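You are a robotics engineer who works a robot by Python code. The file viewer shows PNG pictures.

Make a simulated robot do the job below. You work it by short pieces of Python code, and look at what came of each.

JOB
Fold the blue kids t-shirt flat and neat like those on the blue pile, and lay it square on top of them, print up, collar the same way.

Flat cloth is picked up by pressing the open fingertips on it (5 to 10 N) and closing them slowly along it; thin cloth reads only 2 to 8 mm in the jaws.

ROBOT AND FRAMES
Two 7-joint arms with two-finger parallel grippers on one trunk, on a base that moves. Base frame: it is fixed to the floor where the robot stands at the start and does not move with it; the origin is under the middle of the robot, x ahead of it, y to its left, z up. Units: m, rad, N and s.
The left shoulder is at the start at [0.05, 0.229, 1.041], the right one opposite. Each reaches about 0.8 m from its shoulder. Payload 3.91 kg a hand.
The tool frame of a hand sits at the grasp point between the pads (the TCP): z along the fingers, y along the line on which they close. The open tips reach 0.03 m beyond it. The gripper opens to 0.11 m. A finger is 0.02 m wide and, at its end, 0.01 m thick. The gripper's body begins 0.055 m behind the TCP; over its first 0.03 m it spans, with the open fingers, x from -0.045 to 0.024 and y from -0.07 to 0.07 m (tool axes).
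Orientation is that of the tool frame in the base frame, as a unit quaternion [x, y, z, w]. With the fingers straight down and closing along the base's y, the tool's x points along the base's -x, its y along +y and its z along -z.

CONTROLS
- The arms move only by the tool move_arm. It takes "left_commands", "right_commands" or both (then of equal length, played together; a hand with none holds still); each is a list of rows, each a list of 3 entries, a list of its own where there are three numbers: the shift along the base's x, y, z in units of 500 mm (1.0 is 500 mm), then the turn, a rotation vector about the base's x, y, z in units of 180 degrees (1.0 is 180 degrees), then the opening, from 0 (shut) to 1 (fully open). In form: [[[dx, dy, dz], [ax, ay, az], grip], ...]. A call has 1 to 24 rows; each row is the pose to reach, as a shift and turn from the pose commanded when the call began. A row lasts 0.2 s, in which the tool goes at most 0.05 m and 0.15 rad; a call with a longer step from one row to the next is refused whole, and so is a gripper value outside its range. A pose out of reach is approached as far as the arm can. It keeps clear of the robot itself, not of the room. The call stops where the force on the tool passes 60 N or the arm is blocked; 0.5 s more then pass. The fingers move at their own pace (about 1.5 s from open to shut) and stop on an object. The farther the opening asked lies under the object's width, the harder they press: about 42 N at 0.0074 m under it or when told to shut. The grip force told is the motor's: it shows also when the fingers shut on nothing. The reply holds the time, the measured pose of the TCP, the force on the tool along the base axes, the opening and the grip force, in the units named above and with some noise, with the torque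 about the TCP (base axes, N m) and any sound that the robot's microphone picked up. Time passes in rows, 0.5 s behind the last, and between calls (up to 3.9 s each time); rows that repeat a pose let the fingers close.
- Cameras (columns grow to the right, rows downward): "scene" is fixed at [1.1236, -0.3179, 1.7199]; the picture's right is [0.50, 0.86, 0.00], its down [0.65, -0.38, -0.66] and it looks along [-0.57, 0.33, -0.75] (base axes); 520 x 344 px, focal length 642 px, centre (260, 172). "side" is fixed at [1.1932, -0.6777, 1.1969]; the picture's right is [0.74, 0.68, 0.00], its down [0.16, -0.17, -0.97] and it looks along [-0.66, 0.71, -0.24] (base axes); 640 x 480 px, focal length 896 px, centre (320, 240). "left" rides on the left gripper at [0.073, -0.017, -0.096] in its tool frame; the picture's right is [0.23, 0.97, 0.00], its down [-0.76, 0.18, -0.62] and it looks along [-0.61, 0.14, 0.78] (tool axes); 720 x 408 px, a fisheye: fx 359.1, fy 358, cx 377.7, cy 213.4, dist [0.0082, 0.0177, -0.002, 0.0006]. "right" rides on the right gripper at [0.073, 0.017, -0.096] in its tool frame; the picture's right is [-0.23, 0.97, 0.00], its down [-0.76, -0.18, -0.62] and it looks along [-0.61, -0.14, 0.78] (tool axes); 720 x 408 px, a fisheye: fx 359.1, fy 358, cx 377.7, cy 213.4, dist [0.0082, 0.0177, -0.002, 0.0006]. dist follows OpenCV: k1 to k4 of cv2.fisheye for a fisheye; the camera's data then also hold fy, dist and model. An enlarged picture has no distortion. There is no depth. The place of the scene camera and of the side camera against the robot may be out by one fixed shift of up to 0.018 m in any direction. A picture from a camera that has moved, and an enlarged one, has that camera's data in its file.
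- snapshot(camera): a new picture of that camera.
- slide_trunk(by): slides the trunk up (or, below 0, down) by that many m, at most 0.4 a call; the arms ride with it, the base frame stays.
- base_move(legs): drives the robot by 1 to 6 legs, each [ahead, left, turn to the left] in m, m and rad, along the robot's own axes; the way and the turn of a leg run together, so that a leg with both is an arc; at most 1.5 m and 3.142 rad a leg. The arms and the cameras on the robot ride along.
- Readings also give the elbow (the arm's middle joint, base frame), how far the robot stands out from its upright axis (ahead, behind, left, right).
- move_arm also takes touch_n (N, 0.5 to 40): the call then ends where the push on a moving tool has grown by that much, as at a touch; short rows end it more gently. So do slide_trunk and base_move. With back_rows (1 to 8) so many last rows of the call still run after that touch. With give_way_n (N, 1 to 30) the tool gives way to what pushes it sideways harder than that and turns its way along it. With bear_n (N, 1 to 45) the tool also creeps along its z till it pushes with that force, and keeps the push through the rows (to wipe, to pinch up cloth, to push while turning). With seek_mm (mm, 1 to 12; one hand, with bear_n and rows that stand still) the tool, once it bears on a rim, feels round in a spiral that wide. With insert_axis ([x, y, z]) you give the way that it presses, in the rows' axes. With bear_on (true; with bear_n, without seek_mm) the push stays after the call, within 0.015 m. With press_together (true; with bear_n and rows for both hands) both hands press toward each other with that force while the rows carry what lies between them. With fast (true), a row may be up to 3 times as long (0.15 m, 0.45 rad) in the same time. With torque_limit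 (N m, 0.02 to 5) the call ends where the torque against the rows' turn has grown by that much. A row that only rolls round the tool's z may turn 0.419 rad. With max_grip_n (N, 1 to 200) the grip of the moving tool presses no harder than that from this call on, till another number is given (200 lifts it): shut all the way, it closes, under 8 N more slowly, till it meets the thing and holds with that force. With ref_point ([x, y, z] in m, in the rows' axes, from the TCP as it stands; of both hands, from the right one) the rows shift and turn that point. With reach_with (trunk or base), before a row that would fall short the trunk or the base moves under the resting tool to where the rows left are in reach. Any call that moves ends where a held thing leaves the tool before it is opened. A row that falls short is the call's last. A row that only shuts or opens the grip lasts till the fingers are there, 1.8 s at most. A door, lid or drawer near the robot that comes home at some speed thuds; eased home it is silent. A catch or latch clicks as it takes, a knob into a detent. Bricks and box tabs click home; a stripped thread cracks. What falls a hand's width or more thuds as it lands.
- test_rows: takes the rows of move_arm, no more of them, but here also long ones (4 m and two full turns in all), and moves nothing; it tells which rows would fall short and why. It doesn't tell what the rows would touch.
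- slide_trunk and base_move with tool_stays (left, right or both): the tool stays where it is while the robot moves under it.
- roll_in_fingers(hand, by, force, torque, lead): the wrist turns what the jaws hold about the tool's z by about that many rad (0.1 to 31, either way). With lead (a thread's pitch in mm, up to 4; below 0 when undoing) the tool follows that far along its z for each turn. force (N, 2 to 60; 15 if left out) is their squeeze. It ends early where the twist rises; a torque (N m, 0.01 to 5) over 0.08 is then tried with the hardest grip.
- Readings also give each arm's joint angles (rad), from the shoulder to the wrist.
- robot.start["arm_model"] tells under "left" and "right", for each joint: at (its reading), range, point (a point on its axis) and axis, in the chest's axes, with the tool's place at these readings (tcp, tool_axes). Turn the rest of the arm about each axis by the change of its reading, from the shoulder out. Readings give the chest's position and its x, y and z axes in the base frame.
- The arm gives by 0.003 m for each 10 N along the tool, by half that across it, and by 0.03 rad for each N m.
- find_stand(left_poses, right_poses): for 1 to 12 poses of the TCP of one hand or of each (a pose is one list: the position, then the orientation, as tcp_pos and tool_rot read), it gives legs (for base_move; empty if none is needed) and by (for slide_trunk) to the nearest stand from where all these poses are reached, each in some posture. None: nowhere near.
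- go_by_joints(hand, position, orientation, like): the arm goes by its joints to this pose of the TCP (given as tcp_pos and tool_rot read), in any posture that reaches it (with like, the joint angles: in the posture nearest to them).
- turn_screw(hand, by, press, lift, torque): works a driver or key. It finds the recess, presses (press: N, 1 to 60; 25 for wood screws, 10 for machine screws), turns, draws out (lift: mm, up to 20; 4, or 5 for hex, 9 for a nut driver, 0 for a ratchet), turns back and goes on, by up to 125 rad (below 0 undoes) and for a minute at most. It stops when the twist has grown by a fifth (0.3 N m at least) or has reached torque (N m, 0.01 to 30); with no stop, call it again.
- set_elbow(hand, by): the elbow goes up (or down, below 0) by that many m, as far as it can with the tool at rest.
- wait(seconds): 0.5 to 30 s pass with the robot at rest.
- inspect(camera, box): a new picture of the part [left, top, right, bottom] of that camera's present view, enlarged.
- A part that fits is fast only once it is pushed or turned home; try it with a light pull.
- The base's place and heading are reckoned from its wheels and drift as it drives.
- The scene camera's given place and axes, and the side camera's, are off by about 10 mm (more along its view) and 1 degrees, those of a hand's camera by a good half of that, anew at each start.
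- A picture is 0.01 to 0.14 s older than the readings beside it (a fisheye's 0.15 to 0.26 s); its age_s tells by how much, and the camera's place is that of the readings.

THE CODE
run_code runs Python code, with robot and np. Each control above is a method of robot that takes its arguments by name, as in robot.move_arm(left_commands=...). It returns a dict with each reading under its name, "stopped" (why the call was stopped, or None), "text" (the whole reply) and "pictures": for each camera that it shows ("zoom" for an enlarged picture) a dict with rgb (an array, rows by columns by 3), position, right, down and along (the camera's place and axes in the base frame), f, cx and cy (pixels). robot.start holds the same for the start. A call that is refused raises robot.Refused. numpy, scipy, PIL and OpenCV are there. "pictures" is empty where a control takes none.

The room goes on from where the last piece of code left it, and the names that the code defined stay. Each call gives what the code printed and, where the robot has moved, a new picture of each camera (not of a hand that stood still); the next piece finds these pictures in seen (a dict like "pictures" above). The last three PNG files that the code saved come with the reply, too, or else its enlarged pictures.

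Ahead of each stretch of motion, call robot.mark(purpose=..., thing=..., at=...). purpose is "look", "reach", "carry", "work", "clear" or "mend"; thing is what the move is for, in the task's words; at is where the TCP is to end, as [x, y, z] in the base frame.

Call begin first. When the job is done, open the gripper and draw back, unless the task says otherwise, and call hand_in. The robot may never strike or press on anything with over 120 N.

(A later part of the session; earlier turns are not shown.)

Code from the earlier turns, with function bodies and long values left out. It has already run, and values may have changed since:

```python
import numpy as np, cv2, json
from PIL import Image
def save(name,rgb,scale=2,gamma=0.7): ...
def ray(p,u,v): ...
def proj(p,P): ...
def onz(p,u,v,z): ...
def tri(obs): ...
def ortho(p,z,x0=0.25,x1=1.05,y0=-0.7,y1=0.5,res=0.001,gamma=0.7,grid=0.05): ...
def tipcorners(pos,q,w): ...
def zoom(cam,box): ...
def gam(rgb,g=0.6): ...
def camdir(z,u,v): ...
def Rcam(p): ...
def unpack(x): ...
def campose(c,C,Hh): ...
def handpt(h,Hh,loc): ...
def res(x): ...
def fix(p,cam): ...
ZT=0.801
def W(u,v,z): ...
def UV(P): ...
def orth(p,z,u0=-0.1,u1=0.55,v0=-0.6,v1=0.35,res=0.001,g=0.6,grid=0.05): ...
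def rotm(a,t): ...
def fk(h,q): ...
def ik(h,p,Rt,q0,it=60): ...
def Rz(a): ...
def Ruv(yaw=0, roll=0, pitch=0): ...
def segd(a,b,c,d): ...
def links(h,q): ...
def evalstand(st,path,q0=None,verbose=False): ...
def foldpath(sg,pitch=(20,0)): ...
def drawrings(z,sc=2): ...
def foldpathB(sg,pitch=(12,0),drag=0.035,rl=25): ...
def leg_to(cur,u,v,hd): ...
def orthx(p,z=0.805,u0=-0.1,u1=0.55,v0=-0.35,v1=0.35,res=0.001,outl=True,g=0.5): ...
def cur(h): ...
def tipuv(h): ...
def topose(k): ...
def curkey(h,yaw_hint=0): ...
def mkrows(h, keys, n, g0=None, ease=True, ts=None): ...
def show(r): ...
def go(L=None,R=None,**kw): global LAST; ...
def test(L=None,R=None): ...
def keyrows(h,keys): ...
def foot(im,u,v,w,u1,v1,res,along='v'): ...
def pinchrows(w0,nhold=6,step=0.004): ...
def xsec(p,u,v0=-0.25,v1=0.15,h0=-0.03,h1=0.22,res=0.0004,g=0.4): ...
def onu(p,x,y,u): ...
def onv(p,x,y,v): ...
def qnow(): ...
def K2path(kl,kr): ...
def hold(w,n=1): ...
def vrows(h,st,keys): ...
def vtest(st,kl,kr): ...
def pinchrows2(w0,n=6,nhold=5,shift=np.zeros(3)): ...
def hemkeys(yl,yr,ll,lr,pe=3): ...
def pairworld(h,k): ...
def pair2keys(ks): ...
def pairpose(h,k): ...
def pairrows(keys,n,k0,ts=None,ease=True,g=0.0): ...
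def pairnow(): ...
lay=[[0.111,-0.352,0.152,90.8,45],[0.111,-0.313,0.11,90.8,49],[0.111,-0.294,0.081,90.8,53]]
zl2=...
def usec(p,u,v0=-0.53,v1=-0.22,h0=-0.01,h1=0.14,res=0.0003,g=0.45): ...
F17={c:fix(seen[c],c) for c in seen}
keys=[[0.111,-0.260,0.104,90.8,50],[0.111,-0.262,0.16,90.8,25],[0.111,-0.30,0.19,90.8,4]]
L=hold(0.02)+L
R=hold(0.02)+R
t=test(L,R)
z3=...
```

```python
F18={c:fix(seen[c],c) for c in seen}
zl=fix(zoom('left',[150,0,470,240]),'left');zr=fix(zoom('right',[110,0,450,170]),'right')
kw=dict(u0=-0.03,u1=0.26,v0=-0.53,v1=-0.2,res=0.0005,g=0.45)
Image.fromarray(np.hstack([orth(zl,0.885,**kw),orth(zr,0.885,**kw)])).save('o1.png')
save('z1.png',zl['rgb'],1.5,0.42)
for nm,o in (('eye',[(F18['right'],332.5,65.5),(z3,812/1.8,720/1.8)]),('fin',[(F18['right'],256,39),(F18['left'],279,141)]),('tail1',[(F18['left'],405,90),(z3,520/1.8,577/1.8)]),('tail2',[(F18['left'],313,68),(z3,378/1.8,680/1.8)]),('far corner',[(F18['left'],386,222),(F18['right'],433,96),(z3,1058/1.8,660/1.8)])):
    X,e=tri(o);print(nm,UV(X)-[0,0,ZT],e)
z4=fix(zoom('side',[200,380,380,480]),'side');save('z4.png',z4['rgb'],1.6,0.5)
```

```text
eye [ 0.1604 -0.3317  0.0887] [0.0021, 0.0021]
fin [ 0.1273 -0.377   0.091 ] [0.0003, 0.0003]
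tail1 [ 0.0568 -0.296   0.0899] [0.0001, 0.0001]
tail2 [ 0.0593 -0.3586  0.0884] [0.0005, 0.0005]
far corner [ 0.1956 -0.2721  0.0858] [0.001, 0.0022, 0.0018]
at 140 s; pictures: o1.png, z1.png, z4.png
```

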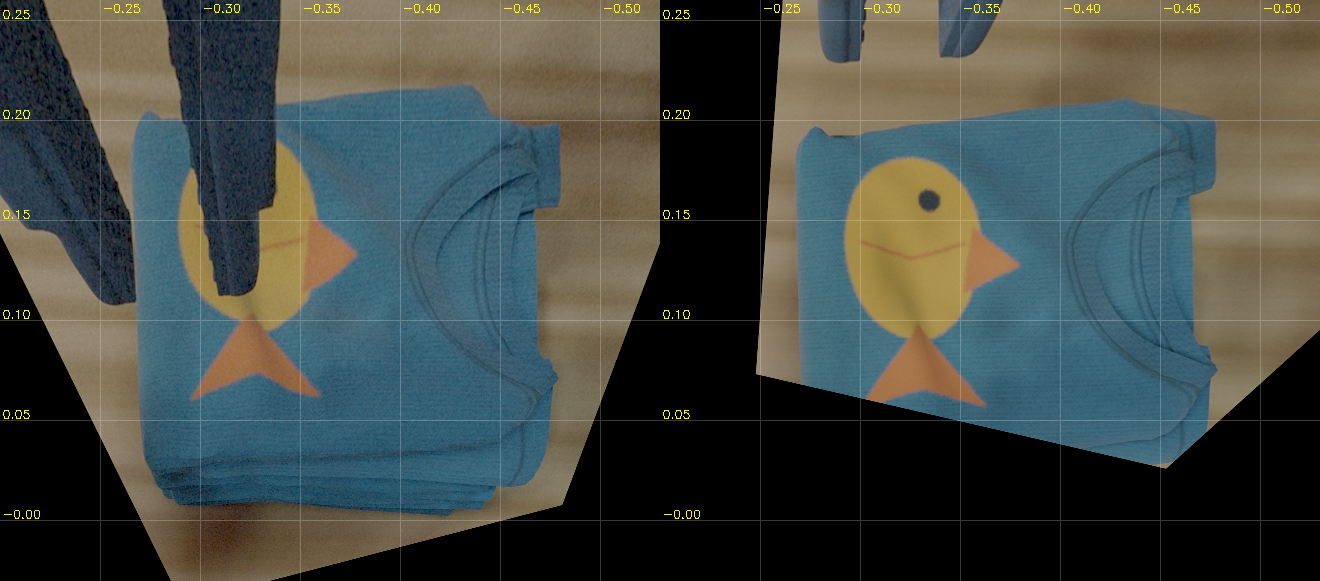

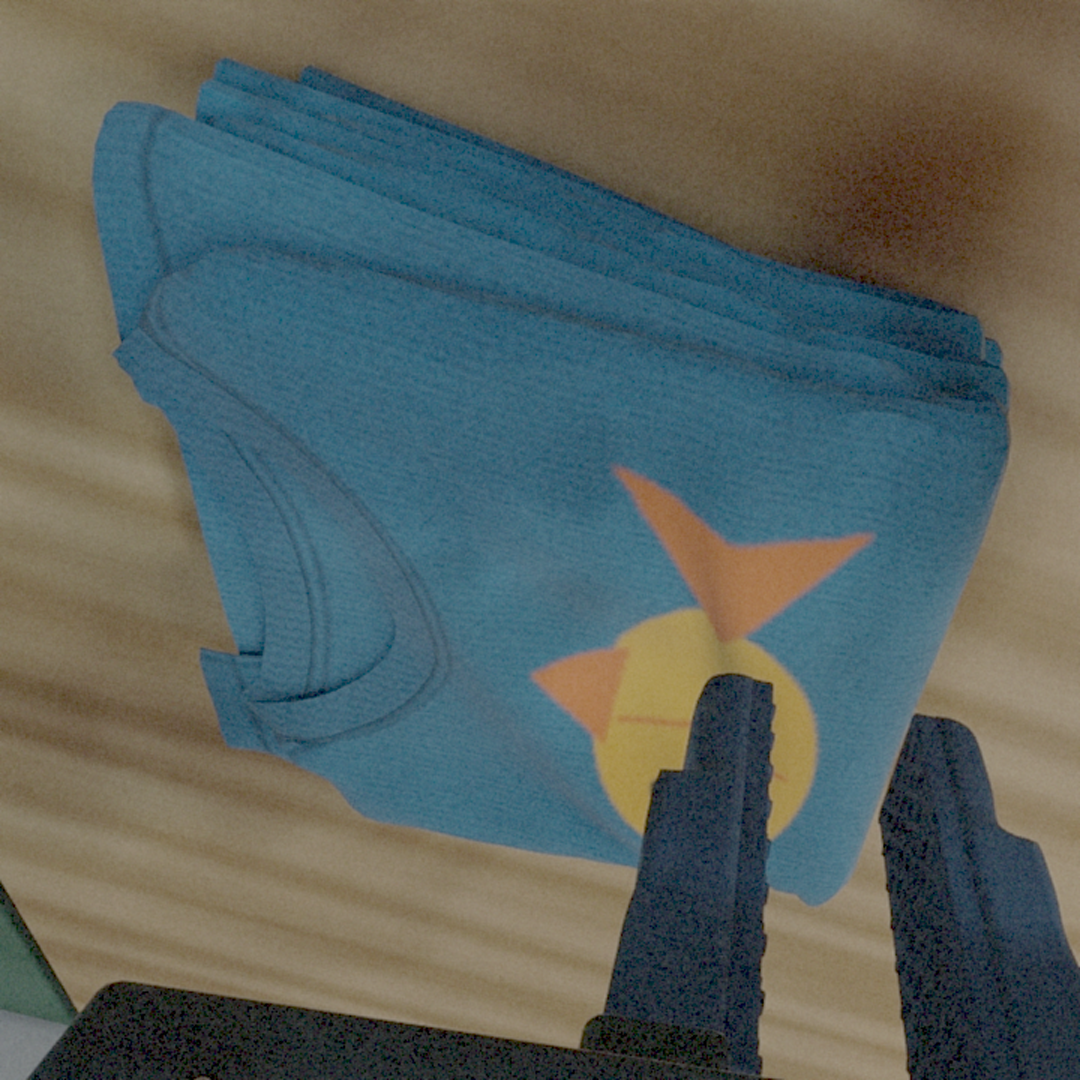

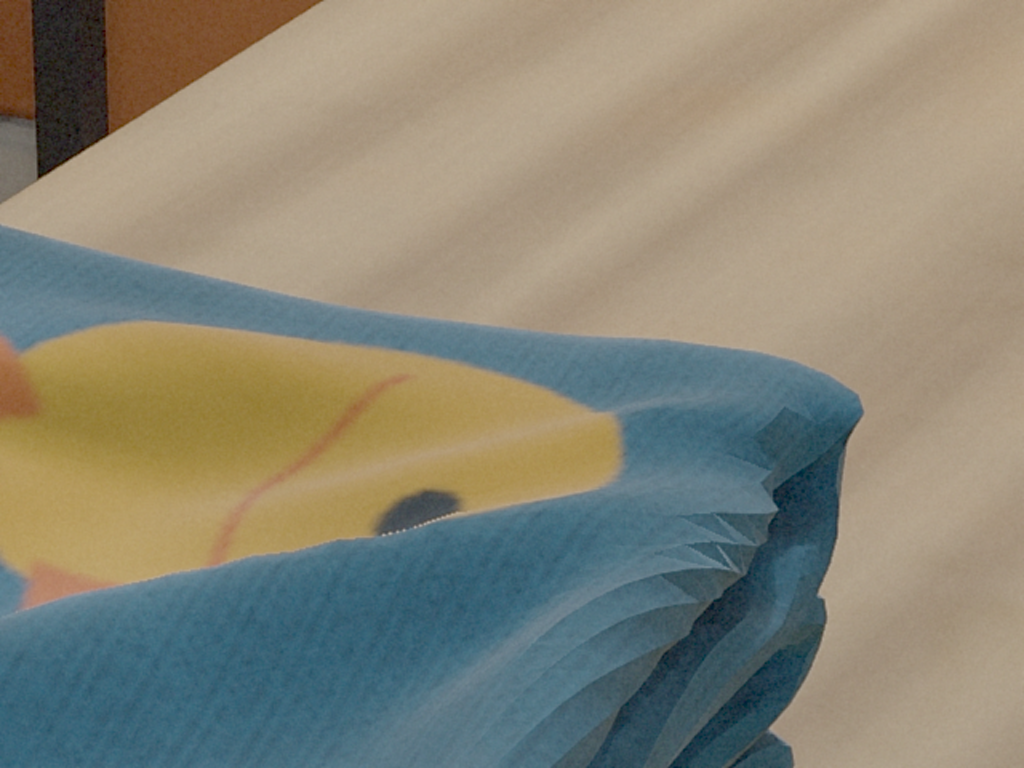

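```python
kl=[[0.01,-0.20,0.22,0,3,8,0.06],[0.0,-0.08,0.24,5,0,0,0.11]]
kr=[[0.174,-0.345,0.155,-22,0,0,0.024],[0.166,-0.366,0.113,-40,0,0,0.026]]
ts=[0.5,1]
L=mkrows('left',kl,9,g0=0.02,ts=ts);R=mkrows('right',kr,9,g0=0.02,ts=ts)
t=test(L,R)
if 'every row is in reach' in t:
    robot.mark(purpose='work',thing='pat the folded t-shirt flat on the pile',at=W(0.166,-0.366,0.905).tolist())
    r=go(L,R)
    g=0.026/0.11
    rows=[[[0,0,-d/0.5],[0,0,0],g] for d in np.linspace(0.005,0.045,9)]
    r=go(None,rows,touch_n=4)
    print(curkey('right'))
```

```text
every row is in reach
stopped None clock 142.1
left [ 0.0002 -0.0795  0.2399  4.8661  0.1141 -0.0111] F [-0.2, -0.9, 0.1] w 0.1096 g 0.0 q [2.416, 0.74, -1.789, 1.983, 2.278, -1.667, 0.984]
right [  0.1661  -0.3664   0.1129 -40.0128  -0.2497   0.2626] F [-0.5, -0.4, -0.1] w 0.026 g 0.1 q [2.342, 0.689, -2.203, 1.974, -1.065, 1.292, -1.11]
chest [0.3386, -0.3649, 1.0405] [0.3407, -0.3625, 0.588]
["left joints allow a turn about the tool's z of: [4.189, -2.443]", "right joints allow a turn about the tool's z of: [4.189, -1.92]"]
stopped stopped in row 9 (right hand): the force on the tool changed by as much as was asked; the commanded pose now lies on the row's line, as far along as the tool got clock 144.6
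left [ 0.0001 -0.0799  0.2397  4.8453  0.0111  0.114 ] F [-0.2, -0.7, 0.3] w 0.1096 g 0.1 q [2.414, 0.738, -1.789, 1.986, 2.274, -1.665, 0.988]
right [  0.1659  -0.3656   0.0741 -39.9009  -0.3038   0.1612] F [-0.1, -0.7, 2.4] w 0.0258 g 0.0 q [2.222, 0.71, -2.18, 2.005, -1.182, 1.248, -1.054]
chest [0.3384, -0.3649, 1.0414] [0.3407, -0.3625, 0.588]
["right joints allow a turn about the tool's z of: [4.189, -1.92]", "stopped in row 9 (right hand): the force on the tool changed by as much as was asked; the commanded pose now lies on the row's line, as far along as the tool got"]
[np.float64(0.165887221481775), np.float64(-0.3656117378519029), np.float64(0.07410054035555391), np.float64(-39.9008672450537), np.float64(-0.3037751445979968), np.float64(0.16118344483410654)]
at 145 s; pictures: scene, right, left, side
```

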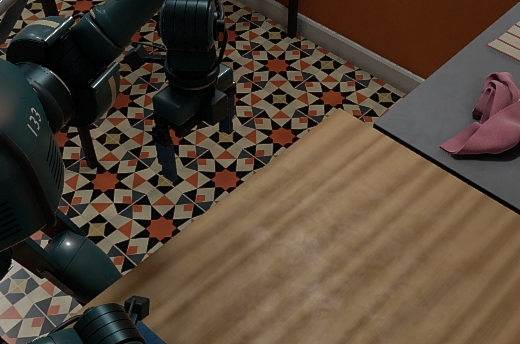

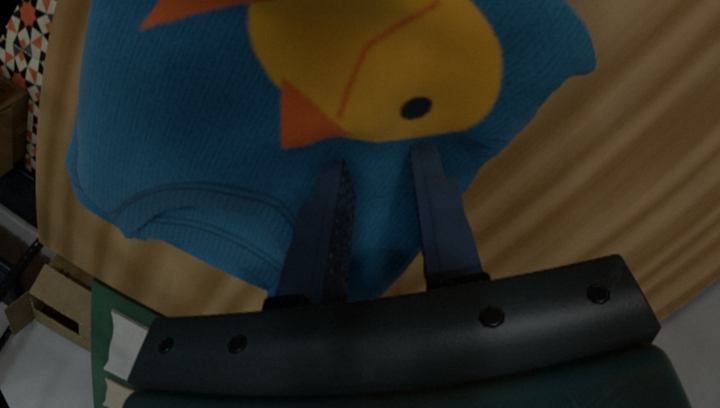

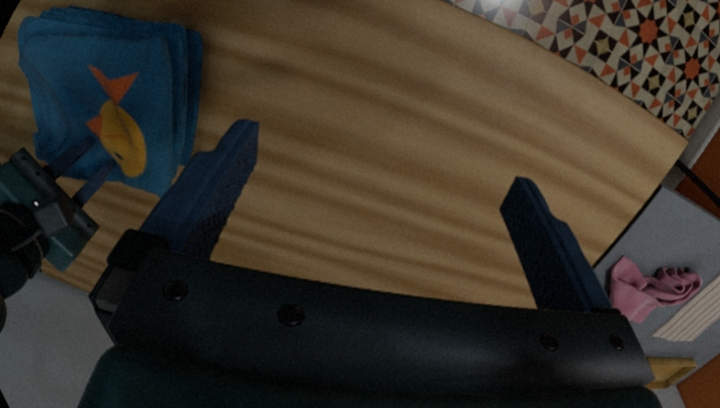

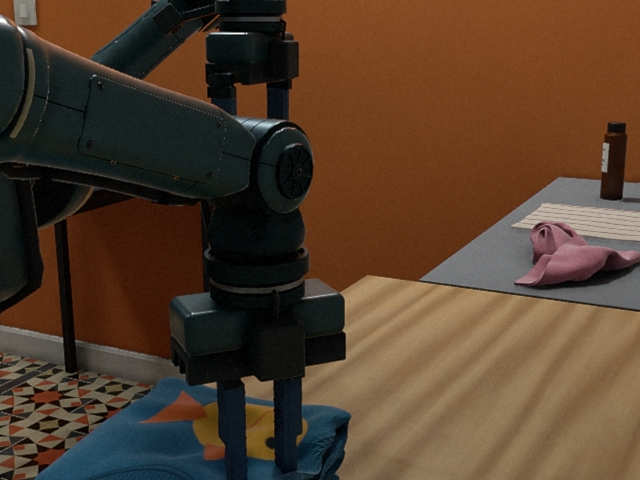

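```python
kr=[[0.166,-0.366,0.11,-40,0,0,0.026],[0.13,-0.355,0.17,-25,0,0,0.03]]
R=mkrows('right',kr,7,g0=0.026,ts=[0.4,1])
robot.mark(purpose='clear',thing='folded t-shirt on the blue pile',at=topose(kr[-1])[0].tolist())
r=go(None,R)
z3=fix(zoom('side',[20,330,380,480]),'side');save('z3.png',z3['rgb'],1.8,0.5)
zl=fix(zoom('left',[5,0,225,210]),'left');save('z1.png',zl['rgb'],1.5,0.42)
```

```text
stopped None clock 146.5
left [ 0.0005 -0.0799  0.2397  4.8453  0.0111  0.114 ] F [-0.1, -0.7, 0.4] w 0.1096 g 0.1 q [2.414, 0.738, -1.789, 1.986, 2.276, -1.665, 0.988]
right [  0.1305  -0.3554   0.1687 -24.8322   0.3222  -0.1199] F [0.3, -0.2, -0.3] w 0.029 g 0.1 q [2.365, 0.696, -2.005, 1.991, -0.984, 1.463, -1.272]
chest [0.3387, -0.3648, 1.0413] [0.3407, -0.3625, 0.588]
["right joints allow a turn about the tool's z of: [4.538, -1.92]"]
at 146 s; pictures: scene, right, side, z3.png, z1.png
```

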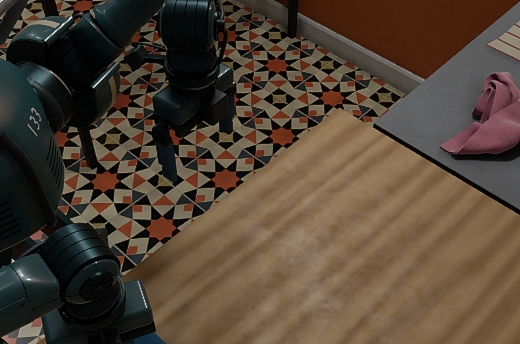

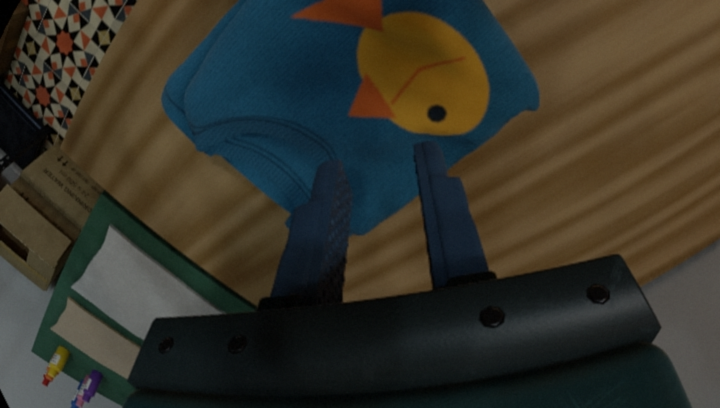

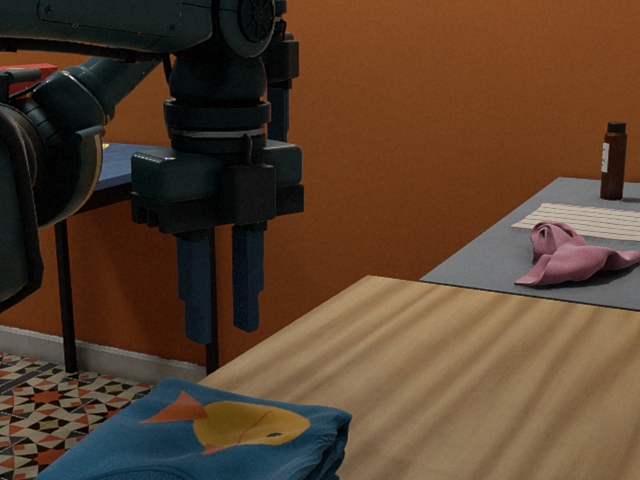

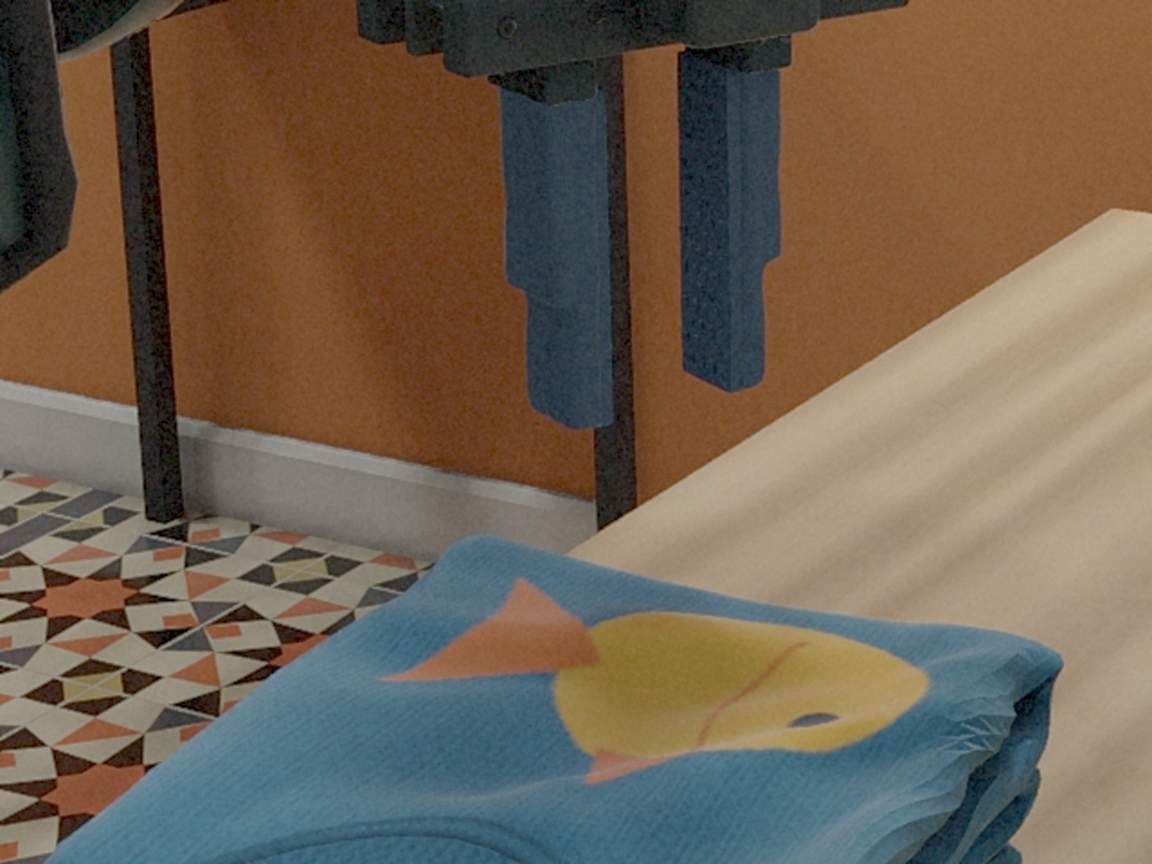

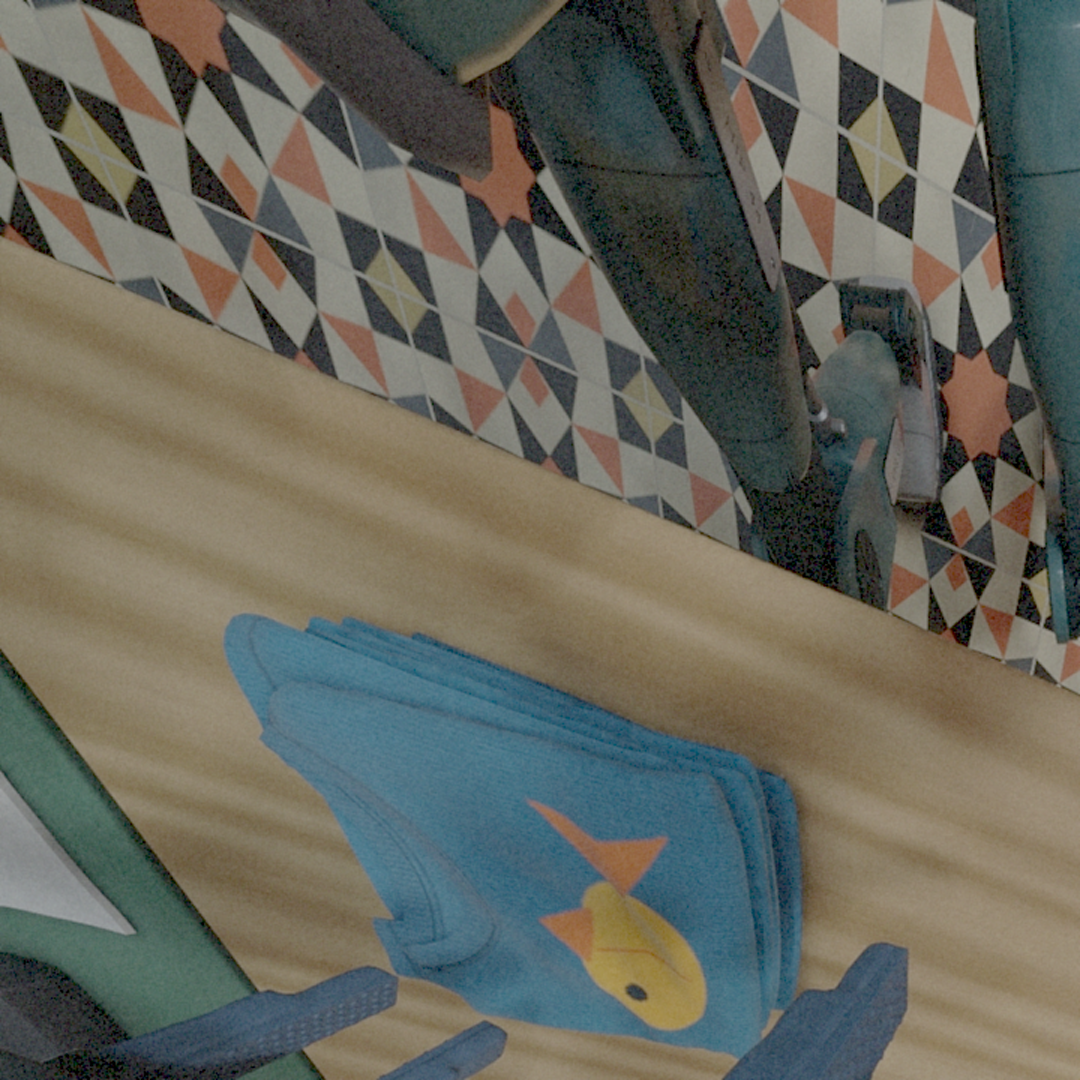

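```python
F19={c:fix(seen[c],c) for c in seen}
for nm,o in (('eye',[(zl,637/1.5,992/1.5),(z3,813/1.8,720/1.8),(F19['right'],436.5,113.5)]),('junction',[(zl,627/1.5,893/1.5),(z3,600/1.8,660/1.8),(F19['right'],383,30)]),('fin',[(zl,540/1.5,920/1.5),(z3,583/1.8,783/1.8),(F19['right'],347,116)]),('tail1',[(zl,668/1.5,838/1.5),(z3,521/1.8,577/1.8)]),('tail2',[(zl,527/1.5,798/1.5),(z3,378/1.8,680/1.8),(F19['right'],290,18)]),('gill end',[(z3,805/1.8,644/1.8),(F19['right'],463,58)]),('gill mid',[(z3,718/1.8,708/1.8),(F19['right'],419,69)]),('neck near',[(zl,262/1.5,737/1.5),(F19['right'],196,151)])):
    X,e=tri(o);print(nm,UV(X)-[0,0,ZT],e)
kw=dict(u0=-0.03,u1=0.26,v0=-0.53,v1=-0.2,res=0.0005,g=0.45)
a=orth(zl,0.884,**kw);b=orth(F19['right'],0.884,**kw)
for im in (a,b):
    pts=np.array([(0.024,-0.272),(0.192,-0.272),(0.198,-0.475),(0.023,-0.475)])
    cv2.polylines(im,[np.array([((-0.2-v)/0.0005,(0.26-u)/0.0005) for u,v in pts]).astype(np.int32)],True,(255,0,0),1)
Image.fromarray(np.hstack([a,b])).save('o1.png')
```

```text
eye [ 0.1595 -0.3298  0.0863] [0.0015, 0.0026, 0.0035]
junction [ 0.0961 -0.3238  0.0848] [0.0026, 0.0033, 0.0037]
fin [ 0.1269 -0.3755  0.0846] [0.0025, 0.0021, 0.004]
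tail1 [ 0.0544 -0.2923  0.0879] [0.0001, 0.0001]
tail2 [ 0.0572 -0.3591  0.0872] [0.0028, 0.0026, 0.0044]
gill end [ 0.1383 -0.2976  0.0879] [0.003, 0.003]
gill mid [ 0.1301 -0.324   0.0812] [0.0023, 0.0023]
neck near [ 0.0754 -0.4952  0.065 ] [0.0025, 0.0025]
at 146 s; pictures: o1.png
```

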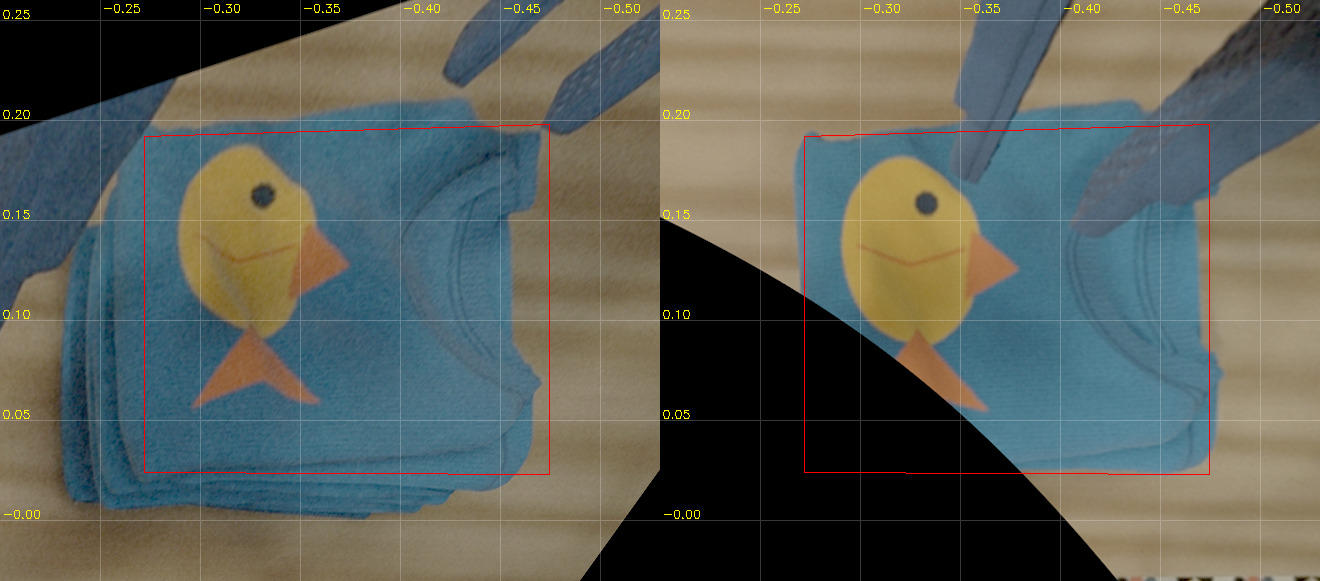

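```python
kr=[[0.04,-0.43,0.27,0,0,0,0.11]]
R=mkrows('right',kr,8,g0=0.03)
t=test(None,R)
if 'every row is in reach' in t:
    robot.mark(purpose='clear',thing='folded t-shirt on the blue pile',at=topose(kr[-1])[0].tolist())
    r=go(None,R)
    z1=zoom('right',[280,0,600,260]);save('z1.png',z1['rgb'],1.3,0.45)
```

```text
every row is in reach
stopped None clock 148.5
left [ 0.0003 -0.08    0.2398  4.866   0.0111  0.1141] F [-0.1, -0.7, 0.1] w 0.1096 g 0.0 q [2.414, 0.738, -1.789, 1.986, 2.274, -1.663, 0.988]
right [ 0.0396 -0.4305  0.27   -0.1287 -0.0653  0.3566] F [-0.3, -0.2, 0.0] w 0.11 g 0.0 q [2.608, 0.93, -1.77, 2.135, -0.714, 1.782, -1.593]
chest [0.3386, -0.365, 1.0416] [0.3407, -0.3625, 0.588]
["right joints allow a turn about the tool's z of: [4.712, -1.571]"]
at 149 s; pictures: scene, right, side, z1.png
```

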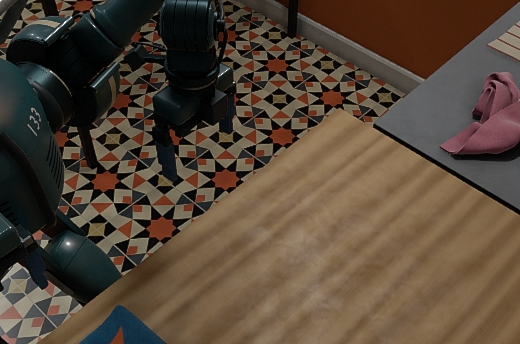

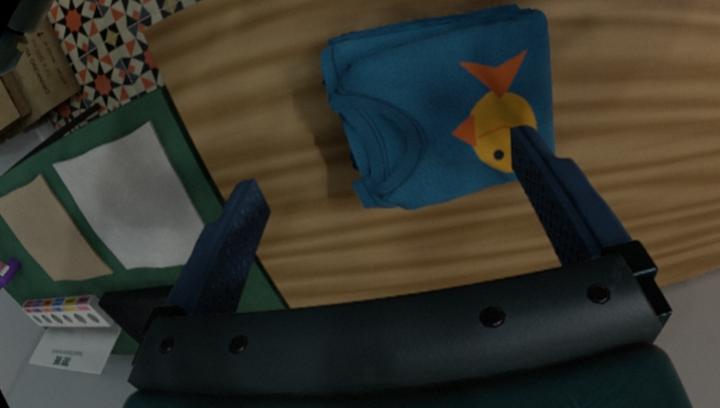

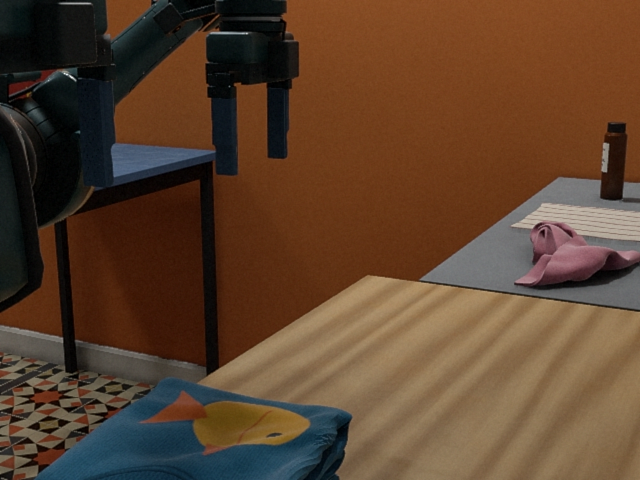

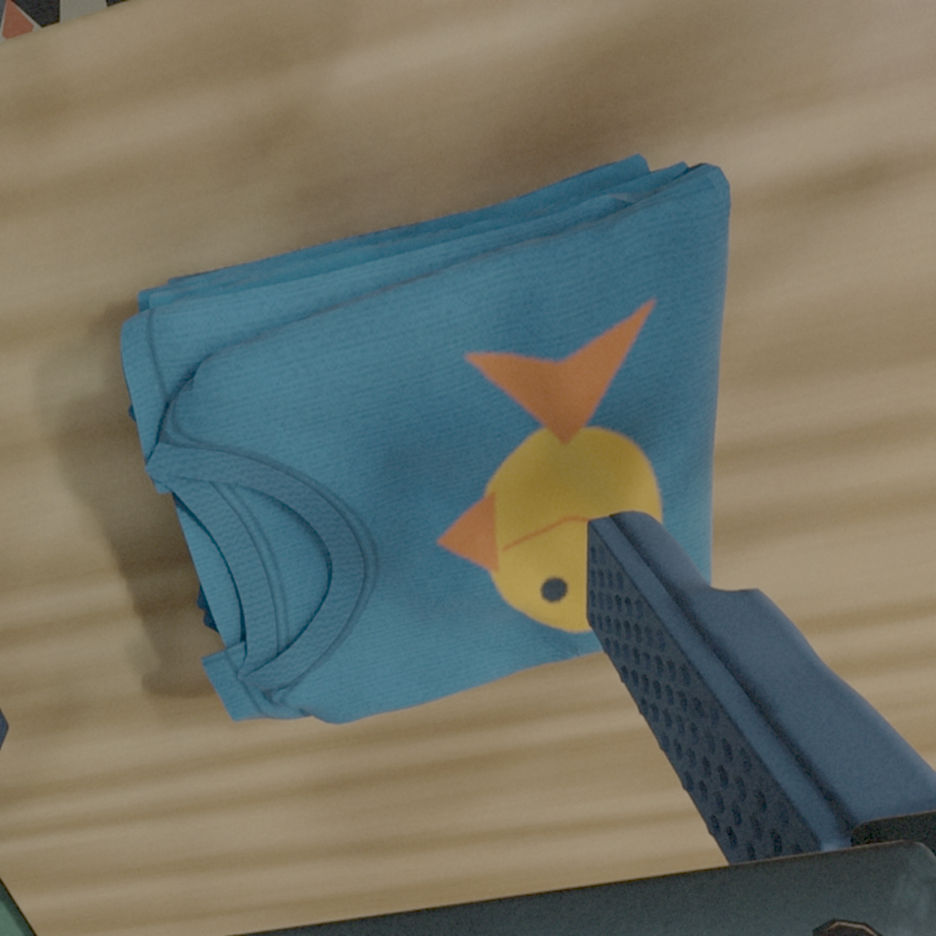

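Request:
hand_in()

```text
Handed in.
```

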